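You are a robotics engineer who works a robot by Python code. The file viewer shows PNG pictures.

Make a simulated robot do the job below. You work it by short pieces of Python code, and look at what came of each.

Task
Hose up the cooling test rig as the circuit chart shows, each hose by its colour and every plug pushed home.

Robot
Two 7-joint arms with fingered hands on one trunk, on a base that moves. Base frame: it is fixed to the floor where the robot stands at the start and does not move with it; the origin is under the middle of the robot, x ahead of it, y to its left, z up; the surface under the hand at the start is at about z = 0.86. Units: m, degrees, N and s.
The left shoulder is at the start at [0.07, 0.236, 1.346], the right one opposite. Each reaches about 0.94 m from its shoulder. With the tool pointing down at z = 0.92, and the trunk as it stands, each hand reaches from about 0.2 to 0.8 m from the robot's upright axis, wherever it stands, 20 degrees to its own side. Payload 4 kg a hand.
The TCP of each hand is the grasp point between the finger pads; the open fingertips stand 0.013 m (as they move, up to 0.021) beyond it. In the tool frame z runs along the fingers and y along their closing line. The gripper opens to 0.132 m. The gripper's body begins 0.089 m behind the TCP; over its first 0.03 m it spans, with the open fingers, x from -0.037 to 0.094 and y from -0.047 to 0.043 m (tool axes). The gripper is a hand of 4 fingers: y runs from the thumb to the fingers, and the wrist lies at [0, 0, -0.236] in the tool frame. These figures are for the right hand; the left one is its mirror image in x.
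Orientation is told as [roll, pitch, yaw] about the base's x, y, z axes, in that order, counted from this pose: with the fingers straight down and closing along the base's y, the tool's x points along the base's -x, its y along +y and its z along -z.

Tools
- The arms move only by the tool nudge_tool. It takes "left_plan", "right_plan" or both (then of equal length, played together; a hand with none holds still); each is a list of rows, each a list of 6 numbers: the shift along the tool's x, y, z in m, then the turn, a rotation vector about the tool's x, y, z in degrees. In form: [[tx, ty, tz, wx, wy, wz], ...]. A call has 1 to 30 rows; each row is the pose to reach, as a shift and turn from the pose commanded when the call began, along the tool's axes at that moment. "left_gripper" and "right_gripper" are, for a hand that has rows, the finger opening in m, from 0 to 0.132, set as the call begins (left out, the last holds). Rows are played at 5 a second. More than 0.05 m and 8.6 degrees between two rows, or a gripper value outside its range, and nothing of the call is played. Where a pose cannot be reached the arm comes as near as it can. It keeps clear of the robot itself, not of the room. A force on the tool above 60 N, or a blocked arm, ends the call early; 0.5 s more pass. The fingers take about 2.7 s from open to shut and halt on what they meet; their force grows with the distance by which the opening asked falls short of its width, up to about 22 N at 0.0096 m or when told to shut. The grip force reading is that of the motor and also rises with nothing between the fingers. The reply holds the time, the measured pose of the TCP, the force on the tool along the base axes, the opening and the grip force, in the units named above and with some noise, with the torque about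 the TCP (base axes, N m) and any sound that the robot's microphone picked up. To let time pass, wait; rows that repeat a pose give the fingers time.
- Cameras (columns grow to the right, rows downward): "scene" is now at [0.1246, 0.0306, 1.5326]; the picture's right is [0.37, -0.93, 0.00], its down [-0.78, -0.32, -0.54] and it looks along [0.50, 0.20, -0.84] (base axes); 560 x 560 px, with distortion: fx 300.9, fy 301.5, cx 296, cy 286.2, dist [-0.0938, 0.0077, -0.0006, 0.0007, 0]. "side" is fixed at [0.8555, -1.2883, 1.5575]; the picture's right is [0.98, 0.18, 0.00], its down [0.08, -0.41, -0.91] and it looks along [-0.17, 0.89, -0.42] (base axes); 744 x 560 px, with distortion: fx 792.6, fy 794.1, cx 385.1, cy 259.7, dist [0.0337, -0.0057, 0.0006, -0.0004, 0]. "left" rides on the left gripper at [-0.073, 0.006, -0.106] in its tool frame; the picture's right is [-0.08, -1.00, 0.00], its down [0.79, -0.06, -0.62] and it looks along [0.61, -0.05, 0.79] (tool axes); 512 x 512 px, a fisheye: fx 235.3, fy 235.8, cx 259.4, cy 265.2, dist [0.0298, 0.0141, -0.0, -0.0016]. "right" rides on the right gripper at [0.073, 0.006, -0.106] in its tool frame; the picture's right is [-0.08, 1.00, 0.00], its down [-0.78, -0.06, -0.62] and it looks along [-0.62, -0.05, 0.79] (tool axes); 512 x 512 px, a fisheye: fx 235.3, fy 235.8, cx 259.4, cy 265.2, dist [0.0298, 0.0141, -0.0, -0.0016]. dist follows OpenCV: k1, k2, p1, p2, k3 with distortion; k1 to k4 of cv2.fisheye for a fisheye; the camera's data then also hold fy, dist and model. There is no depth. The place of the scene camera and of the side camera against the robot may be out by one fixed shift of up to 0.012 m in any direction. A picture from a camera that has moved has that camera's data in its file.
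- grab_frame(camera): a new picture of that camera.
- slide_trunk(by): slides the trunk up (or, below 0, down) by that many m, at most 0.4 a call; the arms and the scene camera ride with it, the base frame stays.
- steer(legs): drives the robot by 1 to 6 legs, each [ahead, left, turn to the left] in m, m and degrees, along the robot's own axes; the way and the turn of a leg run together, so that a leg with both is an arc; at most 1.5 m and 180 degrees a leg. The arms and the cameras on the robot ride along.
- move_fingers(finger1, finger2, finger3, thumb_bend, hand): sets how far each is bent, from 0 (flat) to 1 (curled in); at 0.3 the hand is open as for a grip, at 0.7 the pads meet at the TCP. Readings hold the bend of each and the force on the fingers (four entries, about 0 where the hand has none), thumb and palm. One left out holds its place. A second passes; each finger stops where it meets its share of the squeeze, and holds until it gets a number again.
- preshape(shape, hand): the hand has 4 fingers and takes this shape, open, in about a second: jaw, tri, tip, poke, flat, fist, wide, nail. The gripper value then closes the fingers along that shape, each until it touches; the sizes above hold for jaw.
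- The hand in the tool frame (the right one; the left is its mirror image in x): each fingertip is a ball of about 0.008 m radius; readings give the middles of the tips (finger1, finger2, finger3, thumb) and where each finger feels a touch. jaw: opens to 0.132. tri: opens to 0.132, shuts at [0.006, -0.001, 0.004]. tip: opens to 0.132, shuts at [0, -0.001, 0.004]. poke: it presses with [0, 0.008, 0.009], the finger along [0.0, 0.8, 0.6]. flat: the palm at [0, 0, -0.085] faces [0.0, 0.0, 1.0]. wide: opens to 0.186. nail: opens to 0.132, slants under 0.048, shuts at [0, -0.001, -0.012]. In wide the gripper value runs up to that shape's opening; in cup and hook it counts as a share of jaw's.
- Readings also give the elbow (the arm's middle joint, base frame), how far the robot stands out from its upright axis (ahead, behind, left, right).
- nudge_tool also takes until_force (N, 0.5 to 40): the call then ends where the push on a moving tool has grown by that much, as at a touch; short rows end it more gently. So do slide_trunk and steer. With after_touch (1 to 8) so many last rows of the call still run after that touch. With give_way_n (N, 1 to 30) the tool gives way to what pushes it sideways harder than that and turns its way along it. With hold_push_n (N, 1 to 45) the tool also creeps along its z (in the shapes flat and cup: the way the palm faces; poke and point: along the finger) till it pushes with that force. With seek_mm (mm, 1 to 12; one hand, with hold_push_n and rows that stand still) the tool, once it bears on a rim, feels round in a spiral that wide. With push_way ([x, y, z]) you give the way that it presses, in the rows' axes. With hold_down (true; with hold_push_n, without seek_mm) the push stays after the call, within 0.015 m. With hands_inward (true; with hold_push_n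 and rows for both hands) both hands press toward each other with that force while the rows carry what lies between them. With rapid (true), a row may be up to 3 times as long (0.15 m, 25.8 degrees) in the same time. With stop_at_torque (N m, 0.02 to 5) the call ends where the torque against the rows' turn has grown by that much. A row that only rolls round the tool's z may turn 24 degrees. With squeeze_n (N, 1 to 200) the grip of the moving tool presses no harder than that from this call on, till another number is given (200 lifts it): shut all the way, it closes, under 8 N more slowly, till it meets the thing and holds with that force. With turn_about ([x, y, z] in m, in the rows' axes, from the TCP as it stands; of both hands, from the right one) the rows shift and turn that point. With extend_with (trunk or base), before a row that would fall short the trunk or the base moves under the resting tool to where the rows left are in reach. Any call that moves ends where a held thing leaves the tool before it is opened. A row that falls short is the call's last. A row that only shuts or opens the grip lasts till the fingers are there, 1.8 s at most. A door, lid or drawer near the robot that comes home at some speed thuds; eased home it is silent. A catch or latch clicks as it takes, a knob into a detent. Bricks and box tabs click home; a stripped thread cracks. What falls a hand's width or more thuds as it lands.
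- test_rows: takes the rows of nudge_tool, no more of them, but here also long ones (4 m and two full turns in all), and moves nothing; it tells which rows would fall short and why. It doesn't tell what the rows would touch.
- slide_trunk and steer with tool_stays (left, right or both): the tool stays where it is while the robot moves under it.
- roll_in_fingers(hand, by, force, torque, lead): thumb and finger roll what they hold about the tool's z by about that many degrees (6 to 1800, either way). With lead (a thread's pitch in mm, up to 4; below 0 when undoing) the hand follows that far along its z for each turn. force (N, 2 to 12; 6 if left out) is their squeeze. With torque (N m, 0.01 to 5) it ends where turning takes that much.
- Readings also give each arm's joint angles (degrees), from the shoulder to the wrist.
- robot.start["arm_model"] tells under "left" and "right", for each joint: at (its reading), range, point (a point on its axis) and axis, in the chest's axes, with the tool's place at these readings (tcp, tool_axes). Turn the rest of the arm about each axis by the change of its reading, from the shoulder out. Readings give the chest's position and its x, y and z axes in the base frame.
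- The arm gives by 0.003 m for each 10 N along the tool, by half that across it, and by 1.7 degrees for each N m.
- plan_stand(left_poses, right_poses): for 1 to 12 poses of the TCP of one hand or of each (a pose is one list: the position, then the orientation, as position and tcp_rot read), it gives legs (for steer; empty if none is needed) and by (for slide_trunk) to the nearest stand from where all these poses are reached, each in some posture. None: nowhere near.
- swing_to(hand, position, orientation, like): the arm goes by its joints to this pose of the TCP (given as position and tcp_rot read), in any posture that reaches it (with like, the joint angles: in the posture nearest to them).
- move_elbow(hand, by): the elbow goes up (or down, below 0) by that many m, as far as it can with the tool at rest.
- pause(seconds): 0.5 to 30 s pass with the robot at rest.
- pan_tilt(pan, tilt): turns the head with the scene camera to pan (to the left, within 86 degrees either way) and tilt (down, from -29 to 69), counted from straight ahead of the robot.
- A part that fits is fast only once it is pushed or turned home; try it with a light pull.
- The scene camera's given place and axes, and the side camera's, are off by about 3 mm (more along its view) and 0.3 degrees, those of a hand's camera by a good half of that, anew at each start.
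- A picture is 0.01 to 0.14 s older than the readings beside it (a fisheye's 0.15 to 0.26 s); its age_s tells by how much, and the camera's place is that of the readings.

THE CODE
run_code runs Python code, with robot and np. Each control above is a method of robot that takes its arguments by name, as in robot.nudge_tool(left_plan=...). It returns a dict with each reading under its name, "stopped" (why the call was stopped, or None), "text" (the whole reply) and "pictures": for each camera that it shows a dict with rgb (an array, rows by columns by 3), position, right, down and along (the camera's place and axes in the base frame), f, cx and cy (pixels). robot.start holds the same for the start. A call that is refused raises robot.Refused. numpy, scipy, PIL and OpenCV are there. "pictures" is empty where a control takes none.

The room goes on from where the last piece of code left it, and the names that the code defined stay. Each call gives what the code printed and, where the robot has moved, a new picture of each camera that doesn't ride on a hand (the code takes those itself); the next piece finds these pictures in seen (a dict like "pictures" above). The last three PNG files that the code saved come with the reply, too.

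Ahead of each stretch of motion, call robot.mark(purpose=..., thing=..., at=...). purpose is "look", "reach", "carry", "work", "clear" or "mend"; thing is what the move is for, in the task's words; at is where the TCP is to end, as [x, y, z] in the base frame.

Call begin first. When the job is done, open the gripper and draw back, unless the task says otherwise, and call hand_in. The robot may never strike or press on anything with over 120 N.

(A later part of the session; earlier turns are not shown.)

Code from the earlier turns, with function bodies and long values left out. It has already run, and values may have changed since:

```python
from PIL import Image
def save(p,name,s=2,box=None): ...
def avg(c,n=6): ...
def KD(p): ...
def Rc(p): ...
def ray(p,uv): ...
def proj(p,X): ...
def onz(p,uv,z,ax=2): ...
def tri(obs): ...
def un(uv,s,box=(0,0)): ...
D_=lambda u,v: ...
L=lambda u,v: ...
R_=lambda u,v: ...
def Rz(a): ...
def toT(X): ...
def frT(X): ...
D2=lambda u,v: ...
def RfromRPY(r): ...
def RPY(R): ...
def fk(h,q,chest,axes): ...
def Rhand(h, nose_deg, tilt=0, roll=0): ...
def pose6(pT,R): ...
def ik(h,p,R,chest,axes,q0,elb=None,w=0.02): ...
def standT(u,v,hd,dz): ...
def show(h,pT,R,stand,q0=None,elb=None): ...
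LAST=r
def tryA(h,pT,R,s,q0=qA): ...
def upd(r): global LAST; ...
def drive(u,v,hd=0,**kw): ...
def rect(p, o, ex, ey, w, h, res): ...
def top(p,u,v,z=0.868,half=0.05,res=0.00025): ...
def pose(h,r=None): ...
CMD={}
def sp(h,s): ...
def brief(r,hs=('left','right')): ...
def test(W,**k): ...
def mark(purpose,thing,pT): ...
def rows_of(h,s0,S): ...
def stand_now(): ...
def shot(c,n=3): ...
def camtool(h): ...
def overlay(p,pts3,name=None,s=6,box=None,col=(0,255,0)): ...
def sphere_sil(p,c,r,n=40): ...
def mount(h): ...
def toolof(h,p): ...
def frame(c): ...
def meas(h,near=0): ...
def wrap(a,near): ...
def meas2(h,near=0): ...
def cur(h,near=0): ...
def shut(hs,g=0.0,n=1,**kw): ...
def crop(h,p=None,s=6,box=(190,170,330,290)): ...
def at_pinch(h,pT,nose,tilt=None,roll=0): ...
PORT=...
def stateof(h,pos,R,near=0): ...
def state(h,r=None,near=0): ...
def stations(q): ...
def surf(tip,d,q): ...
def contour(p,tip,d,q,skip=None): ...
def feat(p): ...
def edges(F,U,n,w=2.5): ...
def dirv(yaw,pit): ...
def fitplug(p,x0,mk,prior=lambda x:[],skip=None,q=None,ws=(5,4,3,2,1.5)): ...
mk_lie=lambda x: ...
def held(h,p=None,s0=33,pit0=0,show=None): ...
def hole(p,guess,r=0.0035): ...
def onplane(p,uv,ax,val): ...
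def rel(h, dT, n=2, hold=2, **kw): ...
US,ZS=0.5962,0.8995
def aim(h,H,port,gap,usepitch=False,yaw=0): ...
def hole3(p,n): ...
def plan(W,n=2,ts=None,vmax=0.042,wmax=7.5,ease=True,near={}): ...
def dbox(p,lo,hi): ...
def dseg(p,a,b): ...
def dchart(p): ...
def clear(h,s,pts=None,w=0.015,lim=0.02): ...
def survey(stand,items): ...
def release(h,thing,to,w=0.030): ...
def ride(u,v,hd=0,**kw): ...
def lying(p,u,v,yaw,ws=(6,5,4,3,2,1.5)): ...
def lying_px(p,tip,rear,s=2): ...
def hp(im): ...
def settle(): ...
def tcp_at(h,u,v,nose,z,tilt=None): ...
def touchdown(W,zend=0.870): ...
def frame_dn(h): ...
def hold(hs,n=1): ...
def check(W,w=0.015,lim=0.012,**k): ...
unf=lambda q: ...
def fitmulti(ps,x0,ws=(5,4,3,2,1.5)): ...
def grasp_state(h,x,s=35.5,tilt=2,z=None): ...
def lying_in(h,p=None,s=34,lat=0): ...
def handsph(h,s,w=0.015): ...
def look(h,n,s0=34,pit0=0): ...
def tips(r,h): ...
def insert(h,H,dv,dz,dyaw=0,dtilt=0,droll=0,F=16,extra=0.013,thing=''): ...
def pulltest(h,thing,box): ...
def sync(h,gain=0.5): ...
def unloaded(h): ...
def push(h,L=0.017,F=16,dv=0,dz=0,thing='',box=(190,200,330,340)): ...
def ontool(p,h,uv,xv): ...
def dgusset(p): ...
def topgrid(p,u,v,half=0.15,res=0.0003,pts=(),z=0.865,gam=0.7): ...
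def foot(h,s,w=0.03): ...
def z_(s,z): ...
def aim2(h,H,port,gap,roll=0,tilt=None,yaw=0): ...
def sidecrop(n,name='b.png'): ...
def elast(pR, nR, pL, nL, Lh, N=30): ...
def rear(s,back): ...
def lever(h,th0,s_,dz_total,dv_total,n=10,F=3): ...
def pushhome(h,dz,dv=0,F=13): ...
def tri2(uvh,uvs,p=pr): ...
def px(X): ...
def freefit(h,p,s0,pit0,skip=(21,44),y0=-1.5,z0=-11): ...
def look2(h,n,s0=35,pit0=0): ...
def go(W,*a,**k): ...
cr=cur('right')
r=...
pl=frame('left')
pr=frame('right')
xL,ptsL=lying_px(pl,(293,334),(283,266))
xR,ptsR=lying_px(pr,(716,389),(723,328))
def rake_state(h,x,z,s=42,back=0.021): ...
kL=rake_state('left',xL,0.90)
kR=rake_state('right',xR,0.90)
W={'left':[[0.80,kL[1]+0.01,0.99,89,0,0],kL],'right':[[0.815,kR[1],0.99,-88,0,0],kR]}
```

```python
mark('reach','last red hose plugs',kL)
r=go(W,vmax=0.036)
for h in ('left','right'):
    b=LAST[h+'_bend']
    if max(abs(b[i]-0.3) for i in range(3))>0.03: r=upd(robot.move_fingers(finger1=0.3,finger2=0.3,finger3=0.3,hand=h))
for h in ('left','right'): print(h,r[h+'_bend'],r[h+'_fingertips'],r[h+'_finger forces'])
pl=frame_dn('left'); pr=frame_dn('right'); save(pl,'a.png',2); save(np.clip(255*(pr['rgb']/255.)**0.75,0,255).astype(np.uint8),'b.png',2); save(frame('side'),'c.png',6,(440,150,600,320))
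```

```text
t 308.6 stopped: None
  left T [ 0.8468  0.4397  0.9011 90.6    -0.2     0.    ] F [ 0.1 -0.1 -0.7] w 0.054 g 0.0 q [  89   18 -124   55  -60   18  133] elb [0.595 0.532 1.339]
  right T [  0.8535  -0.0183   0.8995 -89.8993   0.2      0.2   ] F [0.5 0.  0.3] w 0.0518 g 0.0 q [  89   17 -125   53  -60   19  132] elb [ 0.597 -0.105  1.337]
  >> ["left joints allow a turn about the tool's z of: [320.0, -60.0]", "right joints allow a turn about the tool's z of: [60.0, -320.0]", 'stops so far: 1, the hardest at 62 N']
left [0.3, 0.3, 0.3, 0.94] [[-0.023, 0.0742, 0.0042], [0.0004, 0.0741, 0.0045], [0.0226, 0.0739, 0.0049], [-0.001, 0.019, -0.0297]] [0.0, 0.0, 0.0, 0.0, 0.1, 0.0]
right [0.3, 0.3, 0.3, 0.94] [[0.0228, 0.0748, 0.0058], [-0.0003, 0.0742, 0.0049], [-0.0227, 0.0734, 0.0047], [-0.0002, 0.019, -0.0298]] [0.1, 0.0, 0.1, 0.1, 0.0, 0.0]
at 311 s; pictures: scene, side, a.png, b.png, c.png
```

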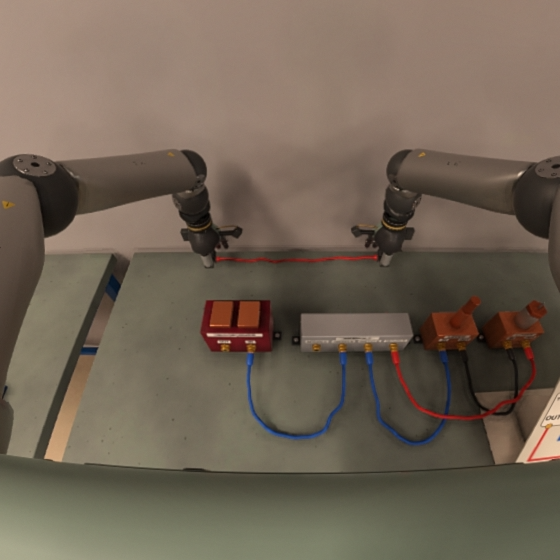

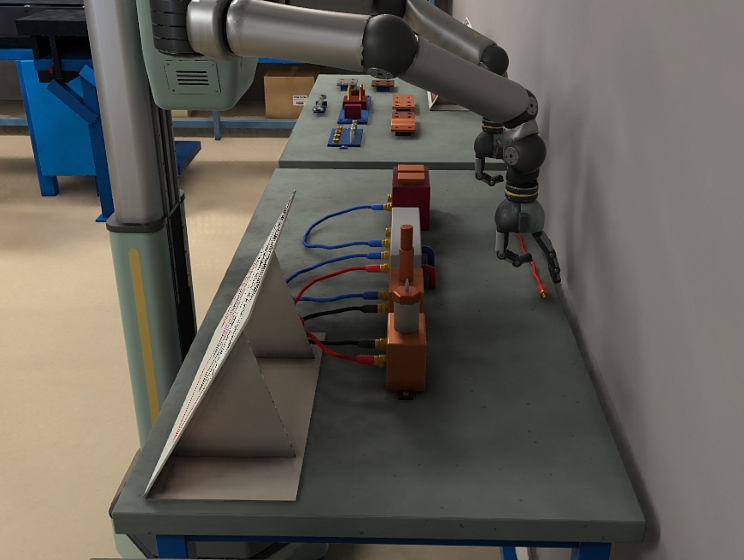

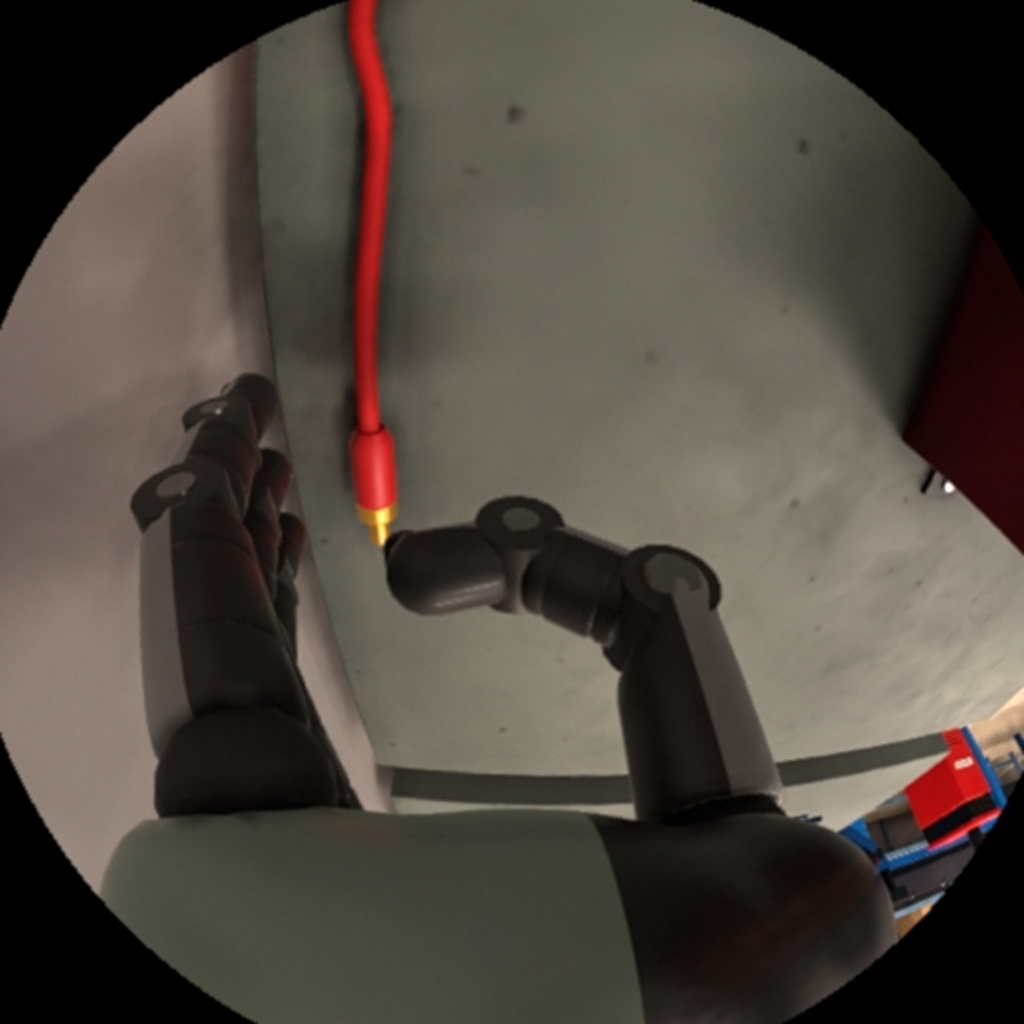

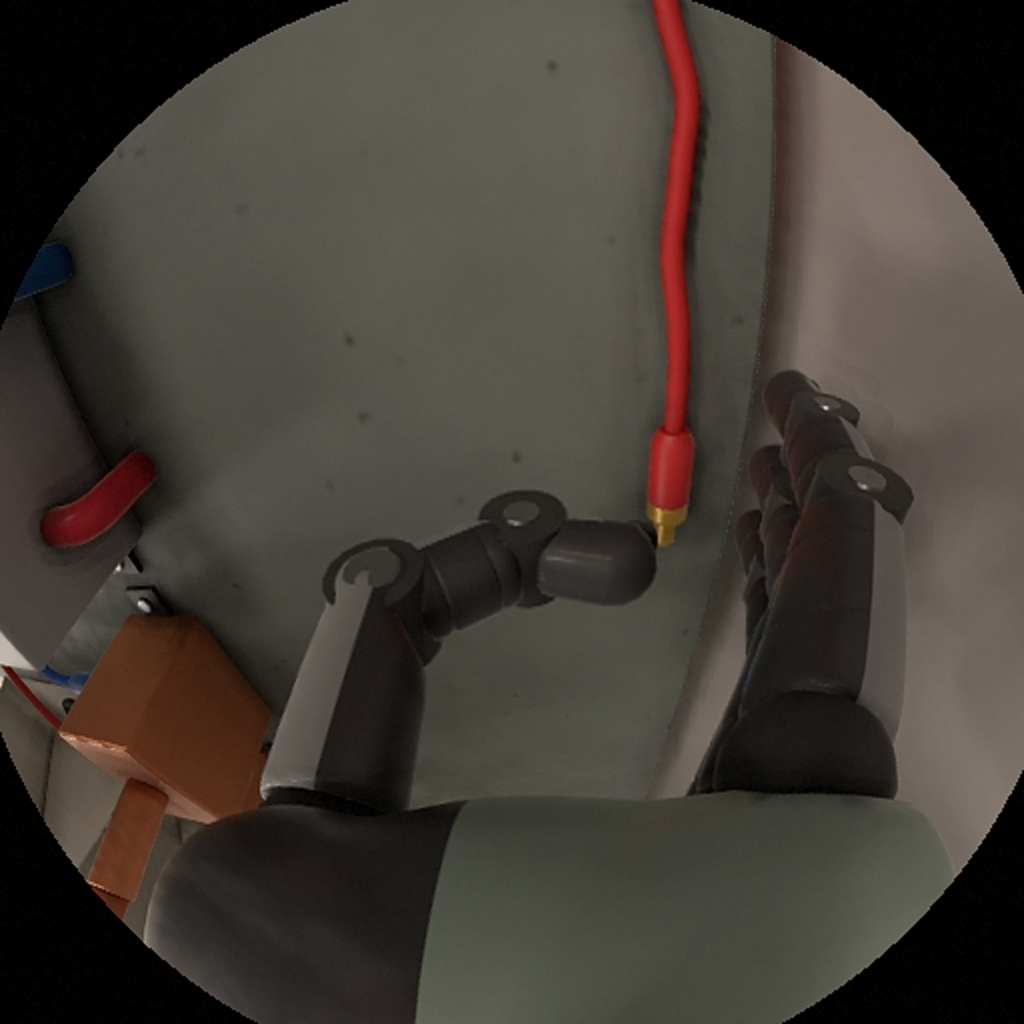

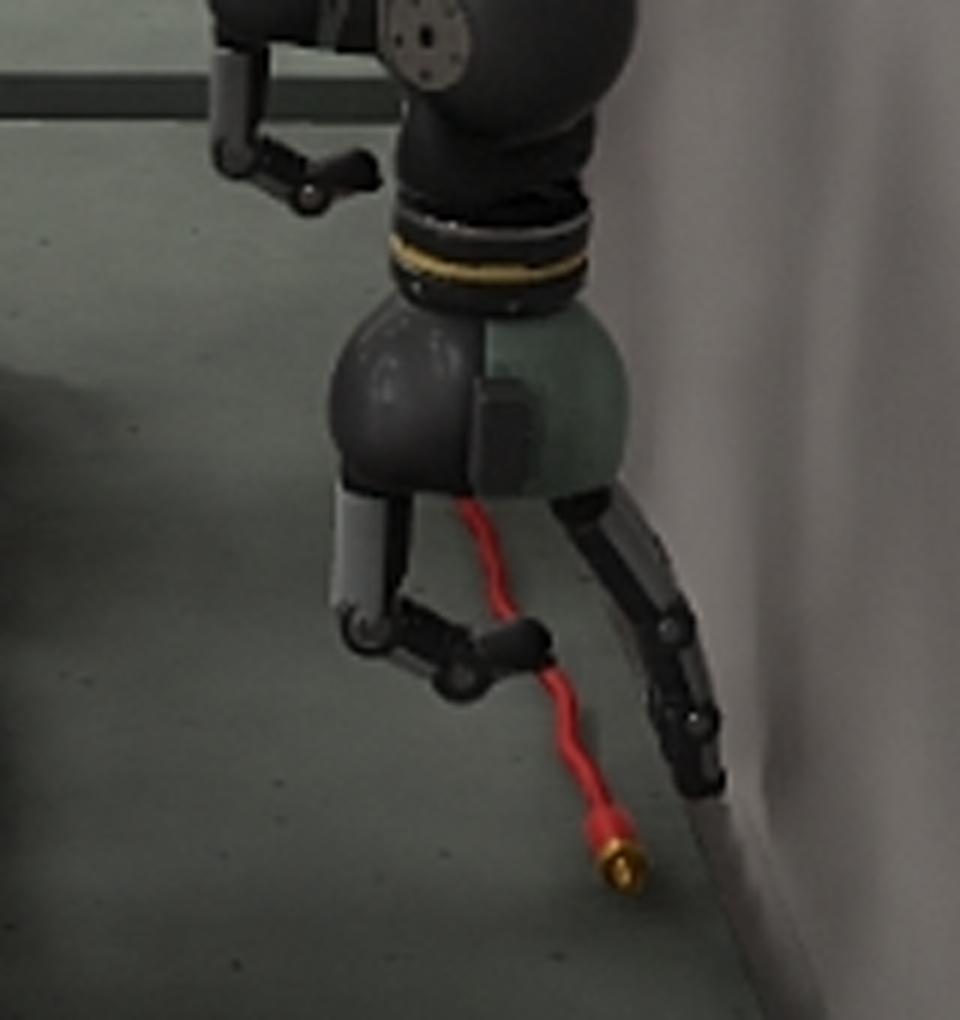

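```python
xL,ptsL=lying(pl,xL[0]*1e-3,xL[1]*1e-3,xL[2],ws=(8,6,4,3,2,1.5)); xR,ptsR=lying(pr,xR[0]*1e-3,xR[1]*1e-3,xR[2],ws=(8,6,4,3,2,1.5))
kL=rake_state('left',xL,0.878); kR=rake_state('right',xR,0.878); print(kL.round(4),kR.round(4),cur('left',90).round(4),cur('right',-90).round(4))
assert np.linalg.norm((kL-cur('left',90))[:2])<0.008 and np.linalg.norm((kR-cur('right',-90))[:2])<0.008
def rk(k,sg): return [z_(k,0.884),k+[-0.003,0,0,0,0,0],np.array([0.81,k[1]-sg*0.001,0.8775,k[3],0,0]),np.array([0.766,k[1]-sg*0.002,0.8775,k[3],0,0])]
W={'left':rk(kL,1),'right':rk(kR,-1)}
mark('work','rake the last red hose away from the wall',W['left'][-1])
r=go(W,vmax=0.014,rest=1)
for h in ('left','right'): tips(r,h)
pl=frame_dn('left'); pr=frame_dn('right'); save(pl,'a.png',2); save(np.clip(255*(pr['rgb']/255.)**0.75,0,255).astype(np.uint8),'b.png',2)
```

```text
tip [0.8965 0.4851] yaw 89.9 rms 0.35
tip [ 0.9046 -0.0641] yaw -88.5 rms 0.42
[ 0.8434  0.4433  0.878  89.8811  0.      0.    ] [  0.8505  -0.0235   0.878  -88.5251   0.       0.    ] [ 0.8463  0.44    0.9005 90.7025 -0.0769 -0.0291] [  0.8519  -0.0193   0.9002 -89.9639   0.1069   0.1305]
t 313.3 stopped: None
  left T [ 0.7661  0.4402  0.8776 90.099   0.3    -0.2   ] F [ 1.1  0.  -1. ] w 0.0545 g 0.0 q [  89   30 -120   79  -60    4  141] elb [0.57  0.599 1.336]
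  right T [  0.7668  -0.0227   0.8753 -88.6     -0.1      0.    ] F [ 0.3 -0.   0.5] w 0.0543 g 0.1 q [  90   30 -122   80  -58    5  140] elb [ 0.572 -0.181  1.337]
  >> ["left joints allow a turn about the tool's z of: [320.0, -40.0]", "right joints allow a turn about the tool's z of: [40.0, -320.0]", 'stops so far: 1, the hardest at 62 N']
   left ff [0.1, 0.0, 0.0, 0.0, 0.1, 0.0] touch None bend [0.3, 0.3, 0.3, 0.94]
   right ff [0.1, 0.0, 0.0, 0.0, 0.0, 0.0] touch None bend [0.3, 0.3, 0.3, 0.94]
at 313 s; pictures: scene, side, a.png, b.png
```

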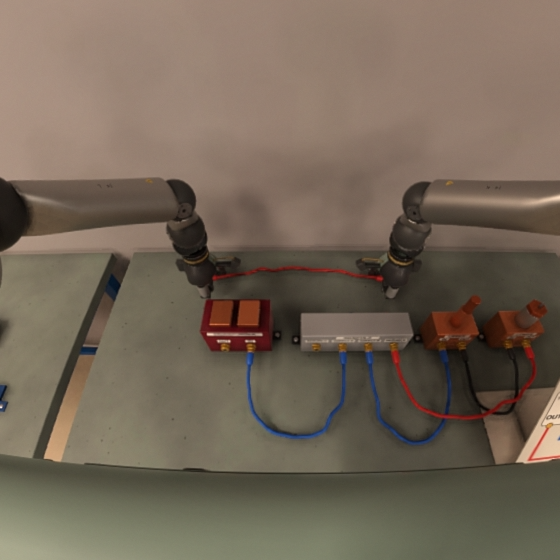

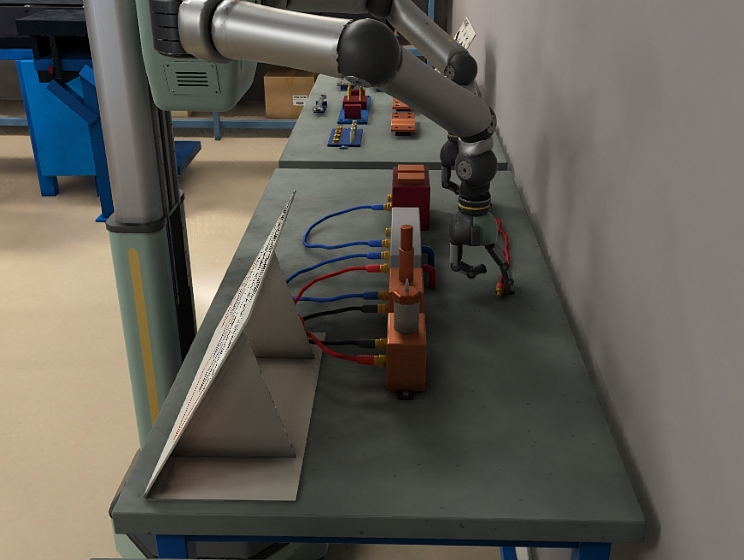

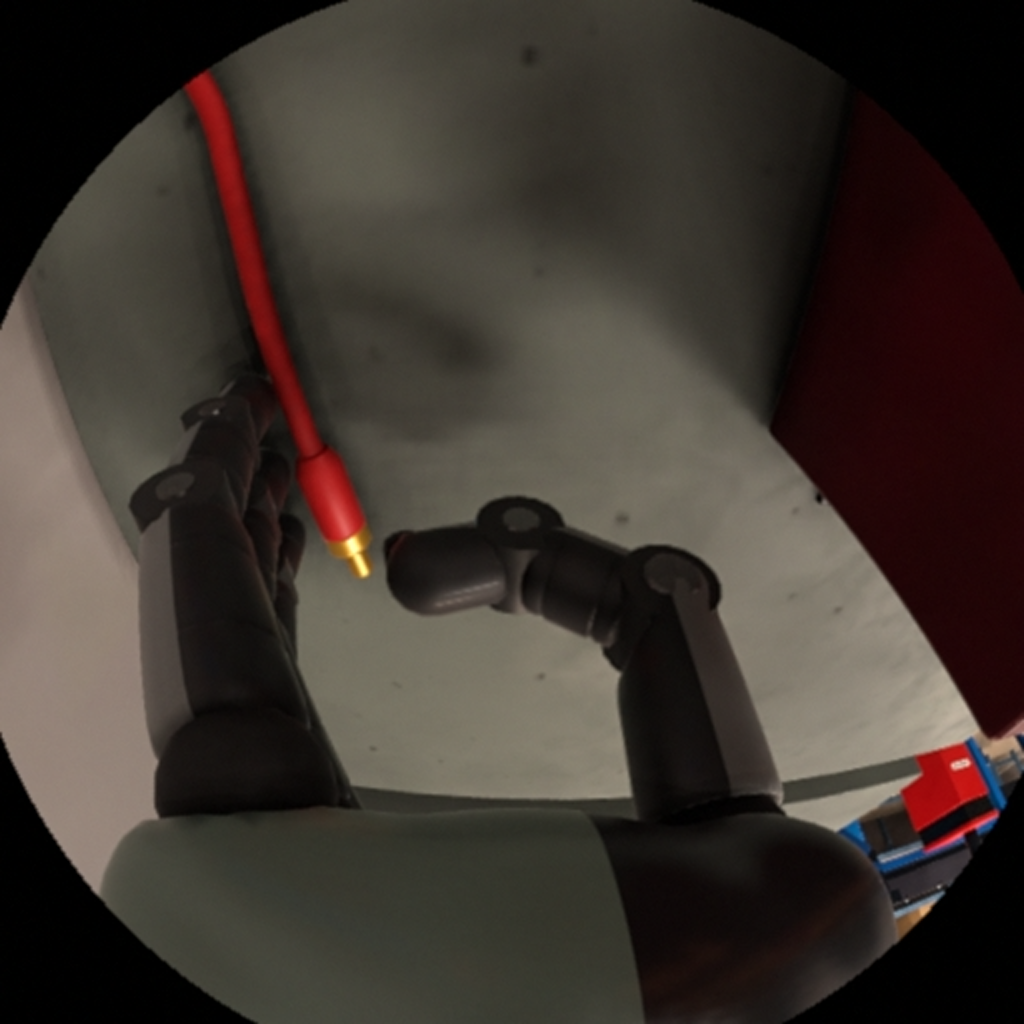

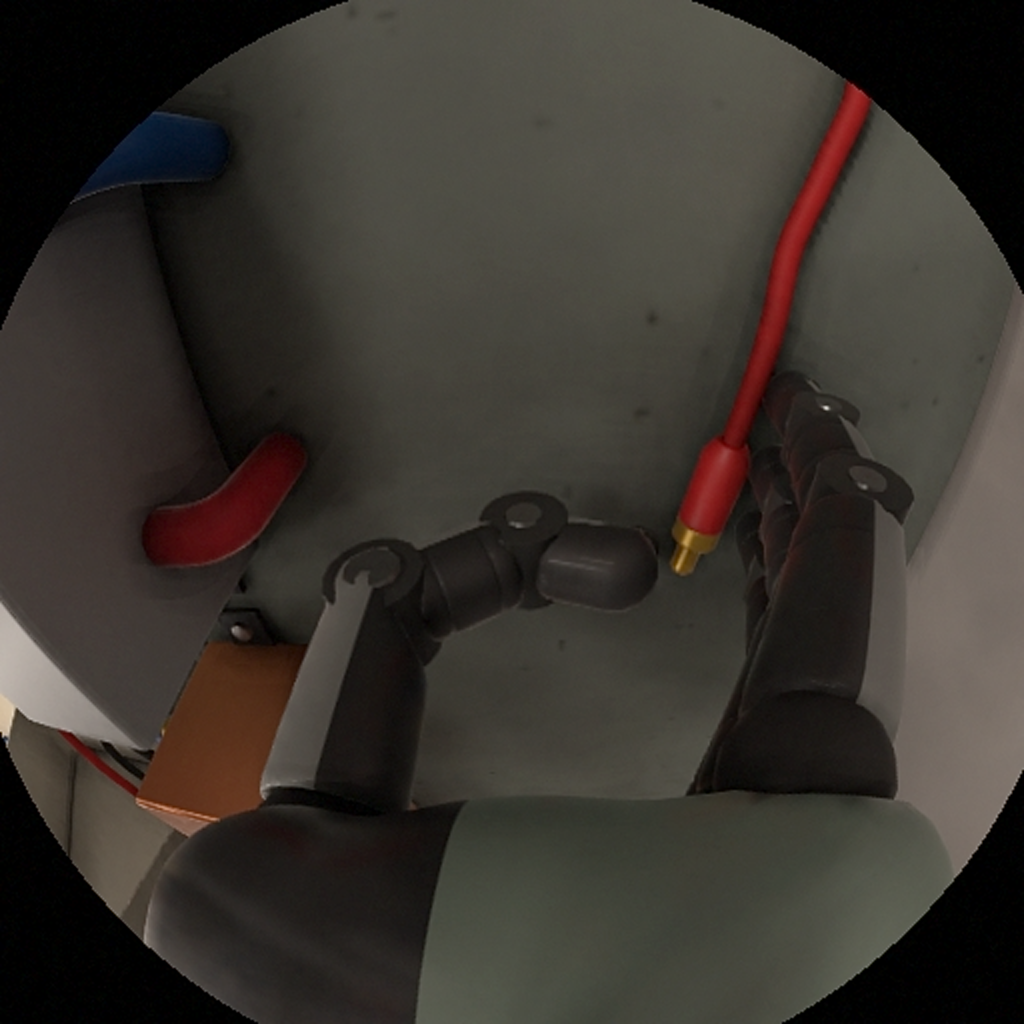

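```python
xL,ptsL=lying_px(pl,(364,577),(313,453)); xR,ptsR=lying_px(pr,(680,575),(734,440))
gL=grasp_state('left',xL,s=36,tilt=0.5); gR=grasp_state('right',xR,s=35.5,tilt=0.5); print(gL.round(4),clear('left',gL,w=0.03),gR.round(4),clear('right',gR,w=0.03))
assert gL[0]<0.834 and gR[0]<0.834
cl=cur('left',90); cr=cur('right',-90)
mark('reach','last red hose plugs',gL)
W={'left':[cl+[0.004,0,0.012,0,0,0],np.r_[cl[0]+0.018,cl[1]+0.002,0.915,cl[3]+3,0,0]],'right':[cr+[0.004,0,0.012,0,0,0],np.r_[cr[0]+0.018,cr[1]-0.002,0.915,cr[3]-3,0,0]]}
r=go(W,vmax=0.025,quiet=True)
r=go({'left':[z_(gL,0.912)],'right':[z_(gR,0.912)]},grip={'left':0.03,'right':0.03},n=7,rest=3)
for h in ('left','right'): print(h,r[h+'_shape'],r[h+'_bend'],r[h+'_fingertips'],r[h+'_finger forces'])
pl=frame_dn('left'); pr=frame_dn('right'); save(pl,'a.png',2); save(np.clip(255*(pr['rgb']/255.)**0.75,0,255).astype(np.uint8),'b.png',2)
```

```text
tip [0.8172 0.4813] yaw 102.5 rms 0.32
tip [ 0.8194 -0.058 ] yaw -100.4 rms 0.45
[  0.8255   0.4464   0.858  102.4576   0.5      0.    ] {'wall': (0.017, 14)} [   0.8262   -0.0233    0.858  -100.3867    0.5       0.    ] {'wall': (0.016, 18)}
   !! off command right [-0.003  -0.0009  0.0005  0.1001 -0.2086  0.1591]
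t 316.8 stopped: None
  left T [  0.825    0.4471   0.9116 102.5017   0.5      0.2   ] F [-0.2 -0.1  0. ] w 0.0297 g 0.0 q [  89   24 -117   63  -65   11  144] elb [0.586 0.558 1.34 ]
  right T [   0.828    -0.0239    0.9099 -100.5009    0.5      -0.1   ] F [-0.8 -0.1  0. ] w 0.0299 g 0.0 q [  90   23 -120   62  -63   13  143] elb [ 0.589 -0.134  1.346]
  >> ["left joints allow a turn about the tool's z of: [330.0, -40.0]", "right joints allow a turn about the tool's z of: [40.0, -330.0]", 'stops so far: 1, the hardest at 62 N']
left nail [0.03, 0.67, 0.03, 0.5] [[-0.0229, 0.0999, -0.0099], [0.0001, 0.0226, -0.0109], [0.023, 0.0999, -0.01], [0.0001, -0.025, -0.0132]] [0.0, 0.0, 0.1, 0.0, 0.1, 0.0]
right nail [0.02, 0.67, 0.03, 0.5] [[0.0235, 0.102, -0.0116], [0.0006, 0.0211, -0.0121], [-0.0234, 0.0995, -0.0099], [0.0003, -0.025, -0.0119]] [0.0, 0.0, 0.1, 0.0, 0.1, 0.1]
at 317 s; pictures: scene, side, a.png, b.png
```

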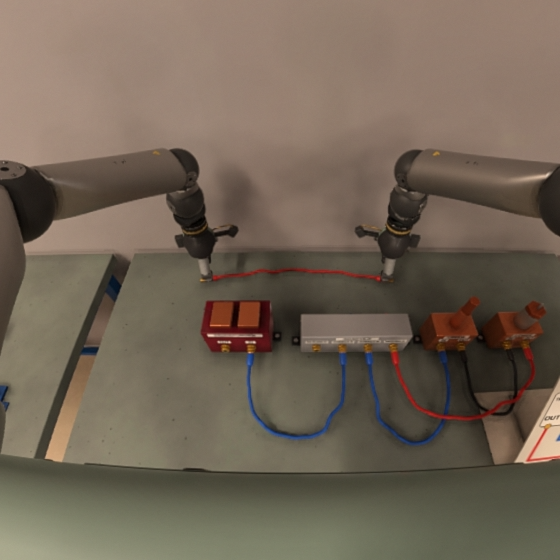

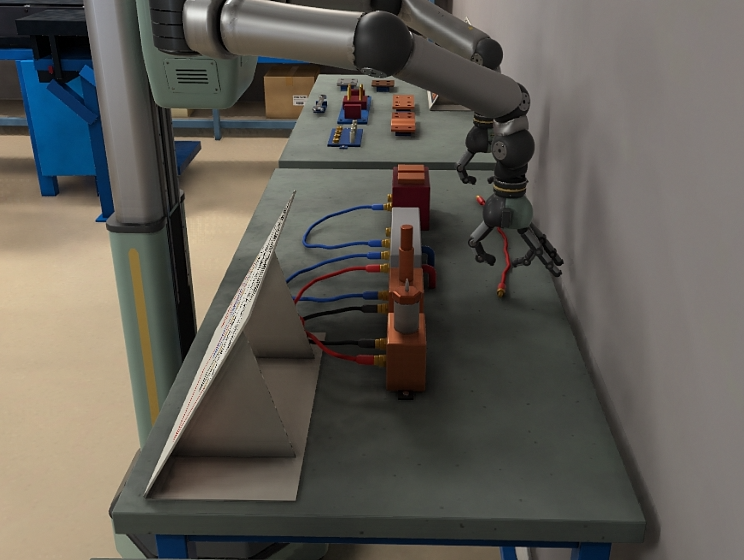

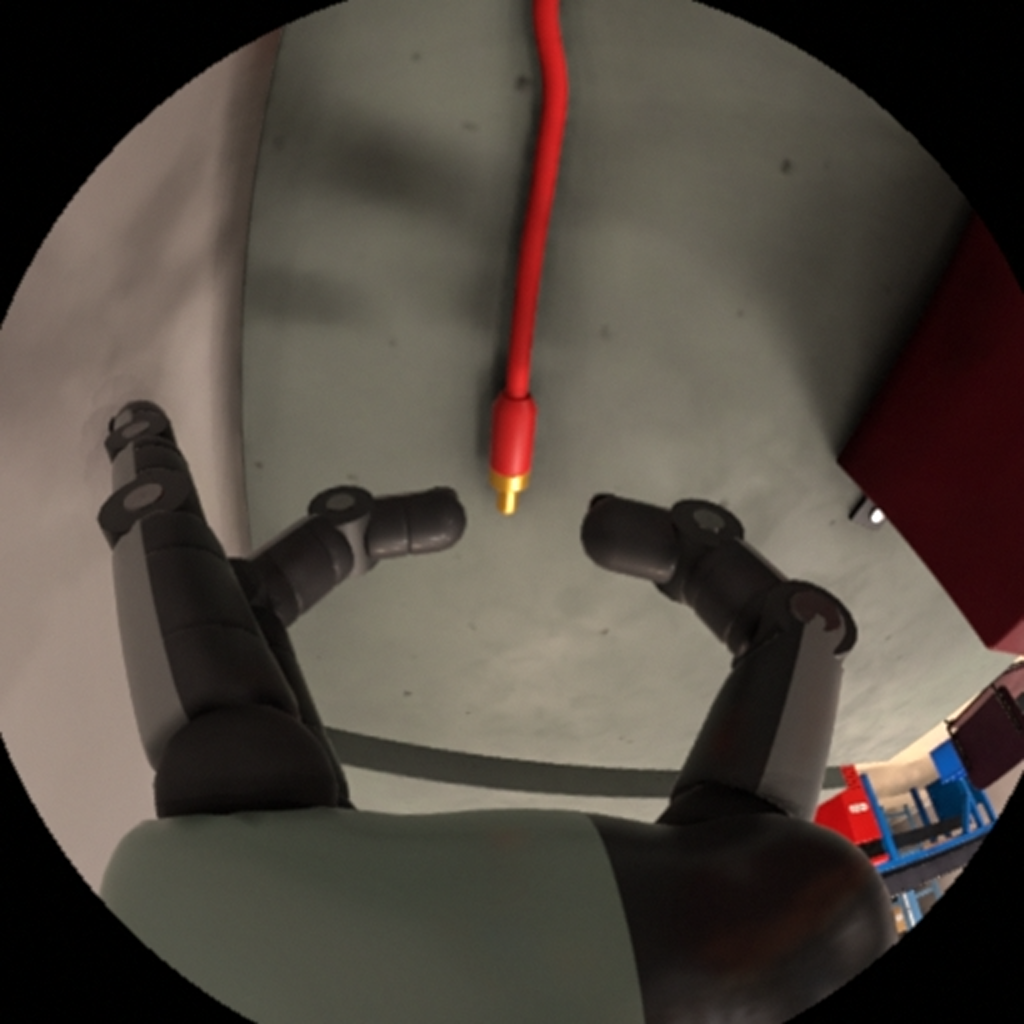

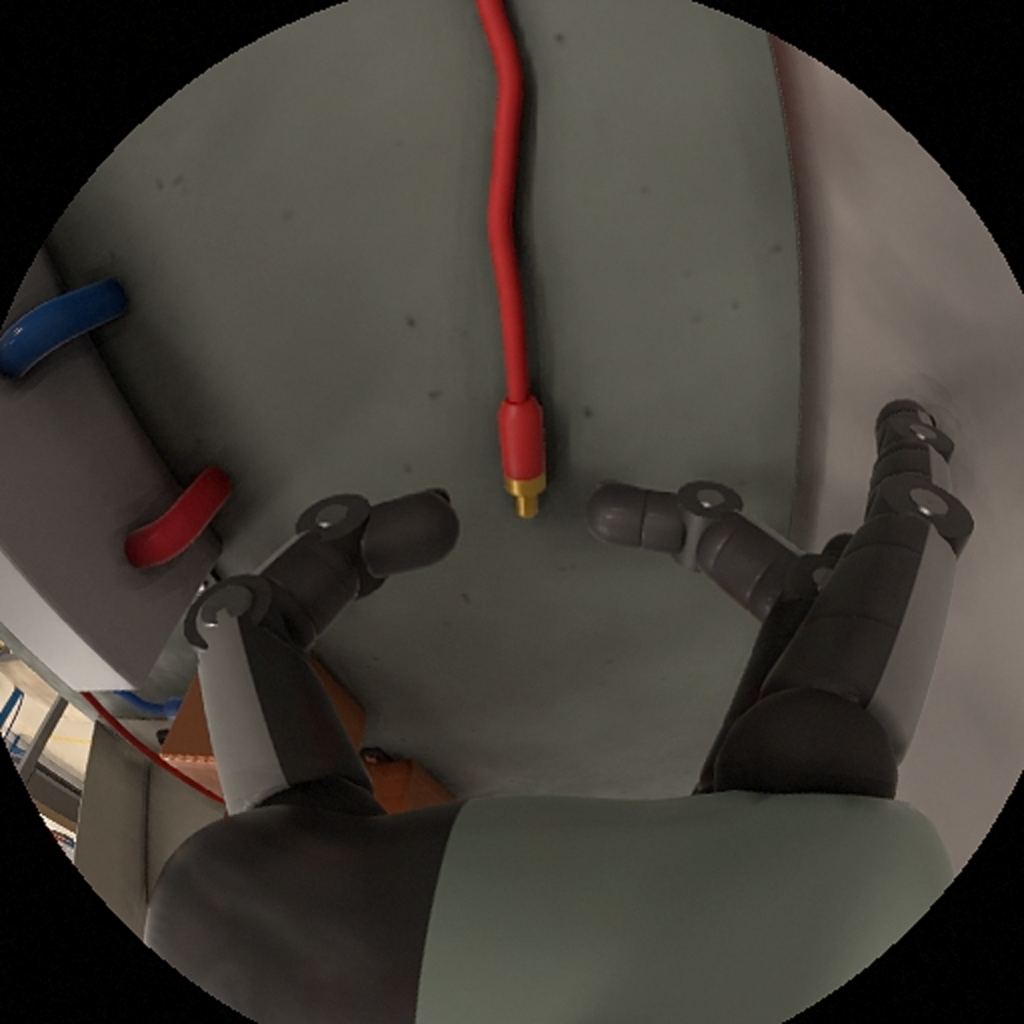

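```python
xL,ptsL=lying(pl,xL[0]*1e-3,xL[1]*1e-3,xL[2],ws=(7,6,4,3,2,1.5)); xR,ptsR=lying(pr,xR[0]*1e-3,xR[1]*1e-3,xR[2],ws=(7,6,4,3,2,1.5))
gL=grasp_state('left',xL,s=35,tilt=0.5); gR=grasp_state('right',xR,s=35.5,tilt=0.5); gL[5]=-0.7; gR[5]=0.7; print(gL.round(4),gR.round(4))
assert np.linalg.norm((gL-cur('left',100))[:2])<0.008 and np.linalg.norm((gR-cur('right',-100))[:2])<0.008
r=go({'left':[z_(gL,0.866)],'right':[z_(gR,0.866)]},n=3,rest=1,quiet=True)
pl=frame_dn('left'); pr=frame_dn('right')
xL,ptsL=lying(pl,xL[0]*1e-3,xL[1]*1e-3,xL[2]); xR,ptsR=lying(pr,xR[0]*1e-3,xR[1]*1e-3,xR[2])
gL=grasp_state('left',xL,s=35,tilt=0.5); gR=grasp_state('right',xR,s=35.5,tilt=0.5); gL[5]=-0.7; gR[5]=0.7; print(gL.round(4),gR.round(4))
assert np.linalg.norm((gL-cur('left',100))[:2])<0.005 and np.linalg.norm((gR-cur('right',-100))[:2])<0.005
r=go({'left':[z_(gL,0.8525)],'right':[z_(gR,0.8525)]},kw=dict(until_force=3.5),ease=False,n=5,free=False)
for h in ('left','right'): tips(r,h)
x1,i1=lying_in('left',s=35); x2,i2=lying_in('right',s=35); Image.fromarray(np.hstack([i1,i2])).save('a.png')
```

```text
tip [0.8196 0.4815] yaw 103.0 rms 0.24
tip [ 0.821  -0.0596] yaw -100.3 rms 0.57
[  0.8279   0.4476   0.858  102.9714   0.5     -0.7   ] [   0.8278   -0.0248    0.858  -100.266     0.5       0.7   ]
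   !! off command left [ 0.0023 -0.0021  0.0009  0.0786  0.2365 -0.0531]
tip [0.819  0.4831] yaw 102.5 rms 0.28
tip [ 0.8203 -0.0601] yaw -102.3 rms 0.61
[  0.827    0.4491   0.858  102.4646   0.5     -0.7   ] [   0.8283   -0.0256    0.858  -102.2656    0.5       0.7   ]
t 319.5 stopped: stopped in row 5 (left hand): the force on the tool changed by as much as was asked; the commanded pose now lies on the row's line, as far along as the tool got
  left T [  0.8291   0.449    0.8565 102.5976   0.2     -0.7   ] F [-0.3 -0.9  0.6] w 0.0298 g 0.1 q [  82   21 -118   56  -60   10  141] elb [0.588 0.548 1.305]
  right T [   0.829    -0.0263    0.8576 -101.893     0.8       0.5   ] F [ 0.1 -0.   0. ] w 0.0303 g 0.1 q [  83   20 -120   56  -59   11  143] elb [ 0.59  -0.119  1.306]
  >> ["left joints allow a turn about the tool's z of: [330.0, -50.0]", "right joints allow a turn about the tool's z of: [50.0, -330.0]", 'stops so far: 1, the hardest at 62 N', "stopped in row 5 (left hand): the force on the tool changed by as much as was asked; the commanded pose now lies on the row's line, as far along as the tool got"]
   left ff [0.1, 0.3, 0.0, 0.0, 0.4, 0.0] touch [None, None, None, [-0.0003, -0.0251, -0.0027]] bend [0.03, 0.66, 0.01, 0.5]
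   right ff [0.0, 0.1, 0.0, 0.0, 0.0, 0.1] touch None bend [0.01, 0.66, 0.03, 0.5]
left tip [0.82   0.4831] yaw 102.3 rel yaw -0.2 s 35.3 pin [  0.   -1.2 -10.5] rms 0.31 hand [  0.8288   0.4489   0.8575 102.5016   0.2925  -0.5212]
right tip [ 0.8203 -0.0594] yaw -102.3 rel yaw -0.4 s 35.3 pin [  0.    0.2 -10.1] rms 0.5 hand [   0.8276   -0.025     0.8579 -101.877     0.8143    0.4862]
at 320 s; pictures: scene, side, a.png
```

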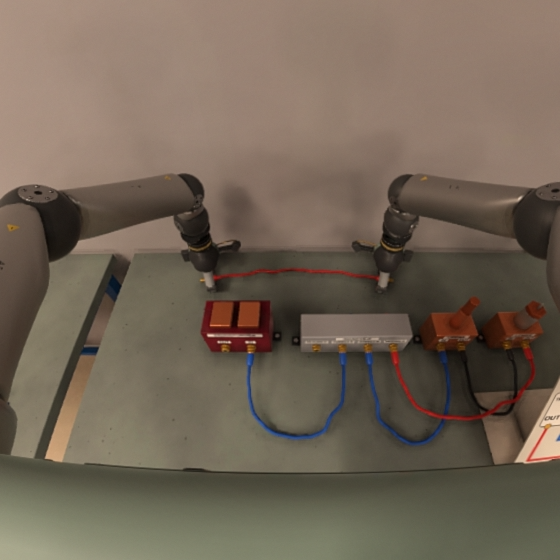

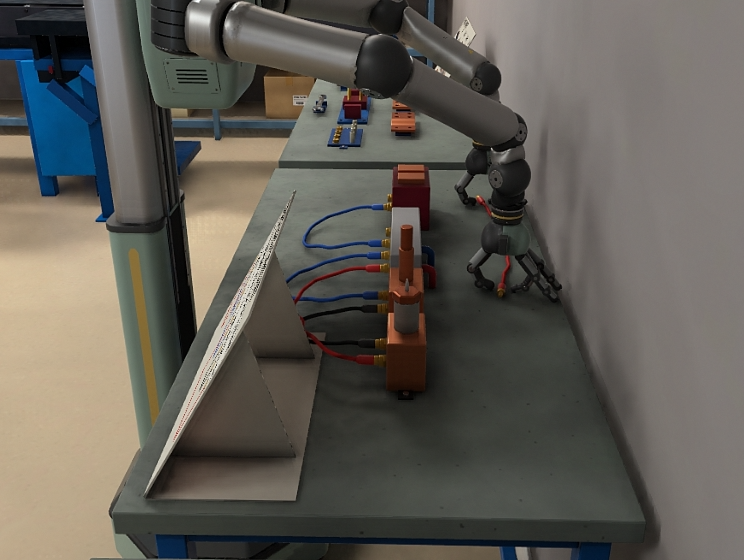

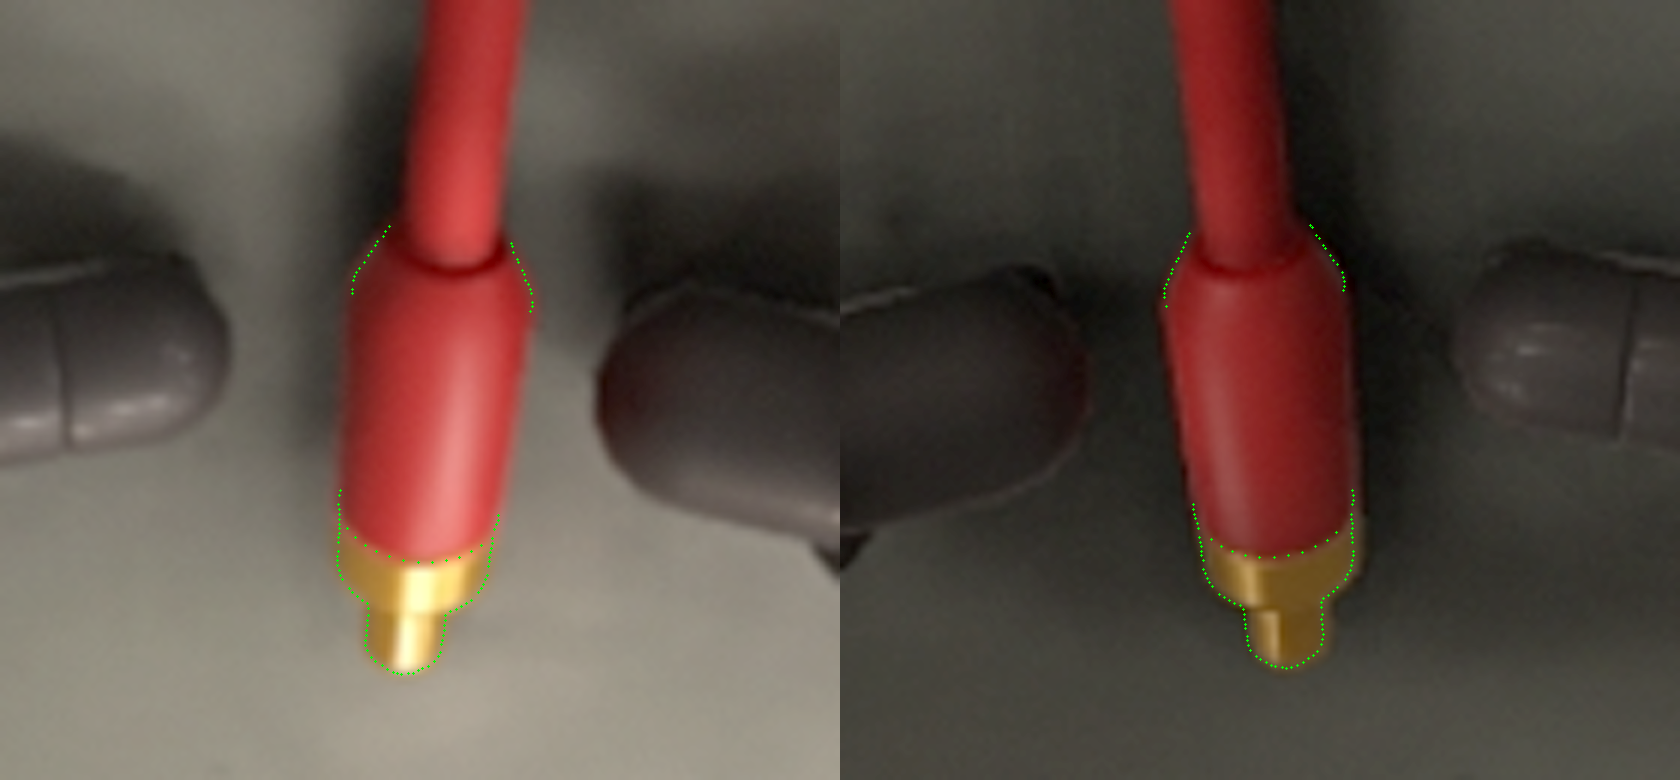

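```python
PINH={'left':np.array([0,-0.0015,-0.011]),'right':np.array([0,-0.0015,-0.012])}
def pre(h,n,gap,s,yaw,tilt=0.5):
    st=np.array([0.,0,0,yaw,tilt,0]); R=Rhand(h,*st[3:]); st[:3]=np.array([US+0.001-gap-s,PORT[n][1],ZS+0.0005])-toT(R@PINH[h]); return st
aL=pre('left','To',0.012,0.0355,-1.0); aR=pre('right','M1',0.012,0.0355,1.5); print(aL.round(4),aR.round(4))
cl=cur('left',100); cr=cur('right',-100); CMD['left']=cl.copy(); CMD['right']=cr.copy()
W1={'left':[[cl[0]-0.004,cl[1],0.885,100,0.5,0],[0.795,0.447,0.975,86,0.5,0],[0.725,0.437,1.05,67,0.5,0],[0.625,0.407,1.05,38,0.5,0]],
    'right':[[cr[0]-0.004,cr[1],0.885,-99.5,0.5,0],[0.795,-0.024,0.975,-86,0.5,0],[0.725,-0.005,1.05,-67,0.5,0],[0.625,0.06,1.05,-38,0.5,0]]}
W2={'left':[[0.558,0.384,0.995,10,0.5,0],[aL[0],aL[1]+0.001,0.94,0,0.5,0],aL],'right':[[0.558,0.138,0.995,-10,0.5,0],[aR[0],aR[1]-0.003,0.94,0.5,0.5,0],aR]}
SPARE={'left':0,'right':0.15}
check({h:W1[h]+W2[h] for h in W1},vmax=0.034,lim=0.015)
```

```text
[ 0.5498  0.3743  0.889  -1.      0.5     0.    ] [0.5498 0.1666 0.888  1.5    0.5    0.    ]
24 rows
   left 0 [  0.829   0.449   0.86  102.358   0.286  -0.519] ikerr 0.0 {'wall': (0.014, 14)}
   left 1 [  0.828   0.449   0.867 101.739   0.38   -0.292] ikerr 0.0 {'wall': (0.015, 14)}
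  hand gap min 0.001 span [0.474 0.474 0.474 0.474 0.473 0.472 0.469 0.462 0.452 0.439 0.42  0.396 0.369 0.343 0.317 0.289 0.263 0.241 0.221 0.211 0.209 0.208 0.208 0.208]
24 rows: every row is in reach
left fingertips at the last pose, as now bent (base frame): [[0.473, 0.353, 0.898], [0.485, 0.433, 0.899], [0.519, 0.357, 0.9], [0.478, 0.479, 0.901]]
right fingertips at the last pose, as now bent (base frame): [[0.477, 0.347, 0.9], [0.514, 0.274, 0.899], [0.522, 0.354, 0.898], [0.522, 0.228, 0.901]]
at 320 s; pictures: scene, side
```

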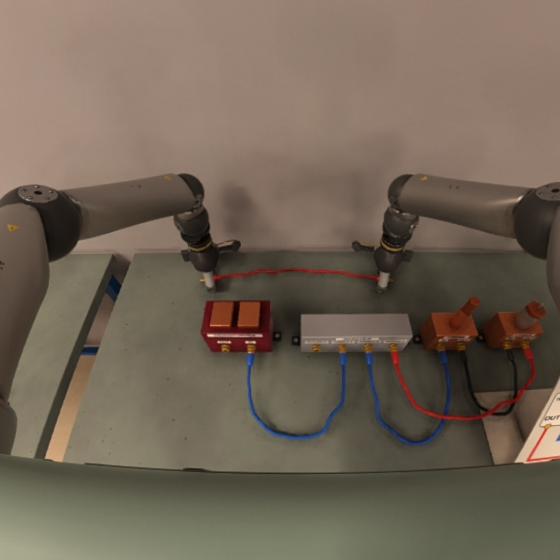

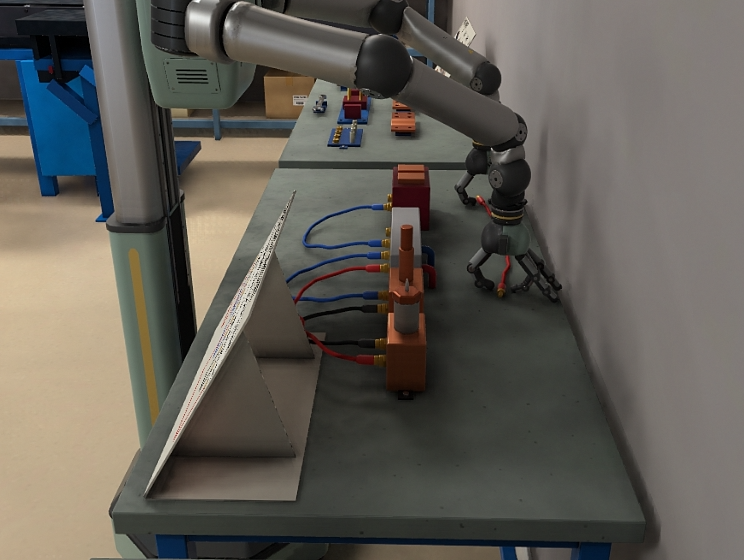

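```python
mark('reach','pinch last red hose plugs',gL)
r=upd(robot.nudge_tool(left_plan=[[0,0,0.0008,0,0,0]]+[[0,0,0.002,0,0,0]]*5,right_plan=[[0,0,0.001,0,0,0]]+[[0,0,0.002,0,0,0]]*5,left_gripper=0.0,right_gripper=0.0,squeeze_n=200)); brief(r)
ok=True
for h in ('left','right'):
    tips(r,h); t=r[h+'_touch']; f=r[h+'_fingertips']
    off=(t[1][2]+t[3][2]-f[1][2]-f[3][2])/2 if t and t[1] and t[3] else 1
    print(h,'touch below tip centres (mm)',round(off*1e3,1)); ok&=abs(off)<0.0017 and r[h+'_finger forces'][1]>9
    CMD[h][2]-=0.002
if ok:
    mark('carry','last red hose to TRANSFORMER OUT and RETURN A',aL)
    r=go(W1,vmax=0.034)
    for h in ('left','right'): tips(r,h)
    Image.fromarray(np.hstack([crop('left',box=(190,200,330,330)),crop('right',box=(190,200,330,330))])).save('a.png')
```

```text
t 322.1 stopped: None
  left T [  0.8307   0.4493   0.8578 102.5941   0.2001  -1.7   ] F [2.8 1.  4.7] w 0.0091 g 22.2 q [  82   22 -117   57  -60    8  142] elb [0.584 0.55  1.307]
  right T [   0.8316   -0.0251    0.8598 -101.8832    0.6002    1.5999] F [ 2.  -0.9  4.6] w 0.0086 g 22.6 q [  83   21 -120   56  -59   10  143] elb [ 0.586 -0.123  1.307]
  >> ["left joints allow a turn about the tool's z of: [330.0, -50.0]", "right joints allow a turn about the tool's z of: [50.0, -330.0]", 'stops so far: 1, the hardest at 62 N']
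   left ff [2.6, 18.2, 2.8, 0.1, 18.2, 0.0] touch [[-0.0233, 0.0949, 0.0014], [0.0, 0.0052, -0.013], [0.0231, 0.0933, 0.0011], [0.0002, -0.0091, -0.0134]] bend [0.09, 0.74, 0.11, 0.91]
left touch below tip centres (mm) -0.6
   right ff [3.0, 18.4, 2.4, 0.0, 18.3, 0.1] touch [[0.0233, 0.0953, 0.0007], [0.0005, 0.0049, -0.0116], [-0.0233, 0.0942, 0.001], [-0.0006, -0.0088, -0.0117]] bend [0.08, 0.74, 0.09, 0.9]
right touch below tip centres (mm) 0.8
t 326.1 stopped: None
  left T [ 0.6222  0.4077  1.0517 38.0031  0.6     0.3   ] F [-0.3  0.2 -0.3] w 0.009 g 21.8 q [ 112   42 -117  124  -72    6  118] elb [0.522 0.656 1.45 ]
  right T [  0.6263   0.0609   1.0499 -38.1      0.3      0.    ] F [ 0.  -0.6 -0.1] w 0.0086 g 22.5 q [ 109   35 -113  122  -72    6  124] elb [ 0.549 -0.2    1.448]
  >> ["left joints allow a turn about the tool's z of: [290.0, -50.0]", "right joints allow a turn about the tool's z of: [50.0, -300.0]", 'stops so far: 1, the hardest at 62 N']
   !! off command left [-0.0029  0.0011  0.0022 -0.0155  0.0495  0.2528]
   left ff [0.0, 17.9, 0.1, 0.0, 18.1, 0.1] touch [None, [0.0001, 0.005, -0.013], None, [0.0002, -0.0094, -0.0131]] bend [0.27, 0.74, 0.26, 0.91]
   right ff [0.0, 17.7, 0.0, 0.0, 17.9, 0.1] touch [None, [0.0002, 0.0049, -0.0126], None, [0.0003, -0.0088, -0.0111]] bend [0.14, 0.74, 0.15, 0.9]
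at 326 s; pictures: scene, side, a.png
```

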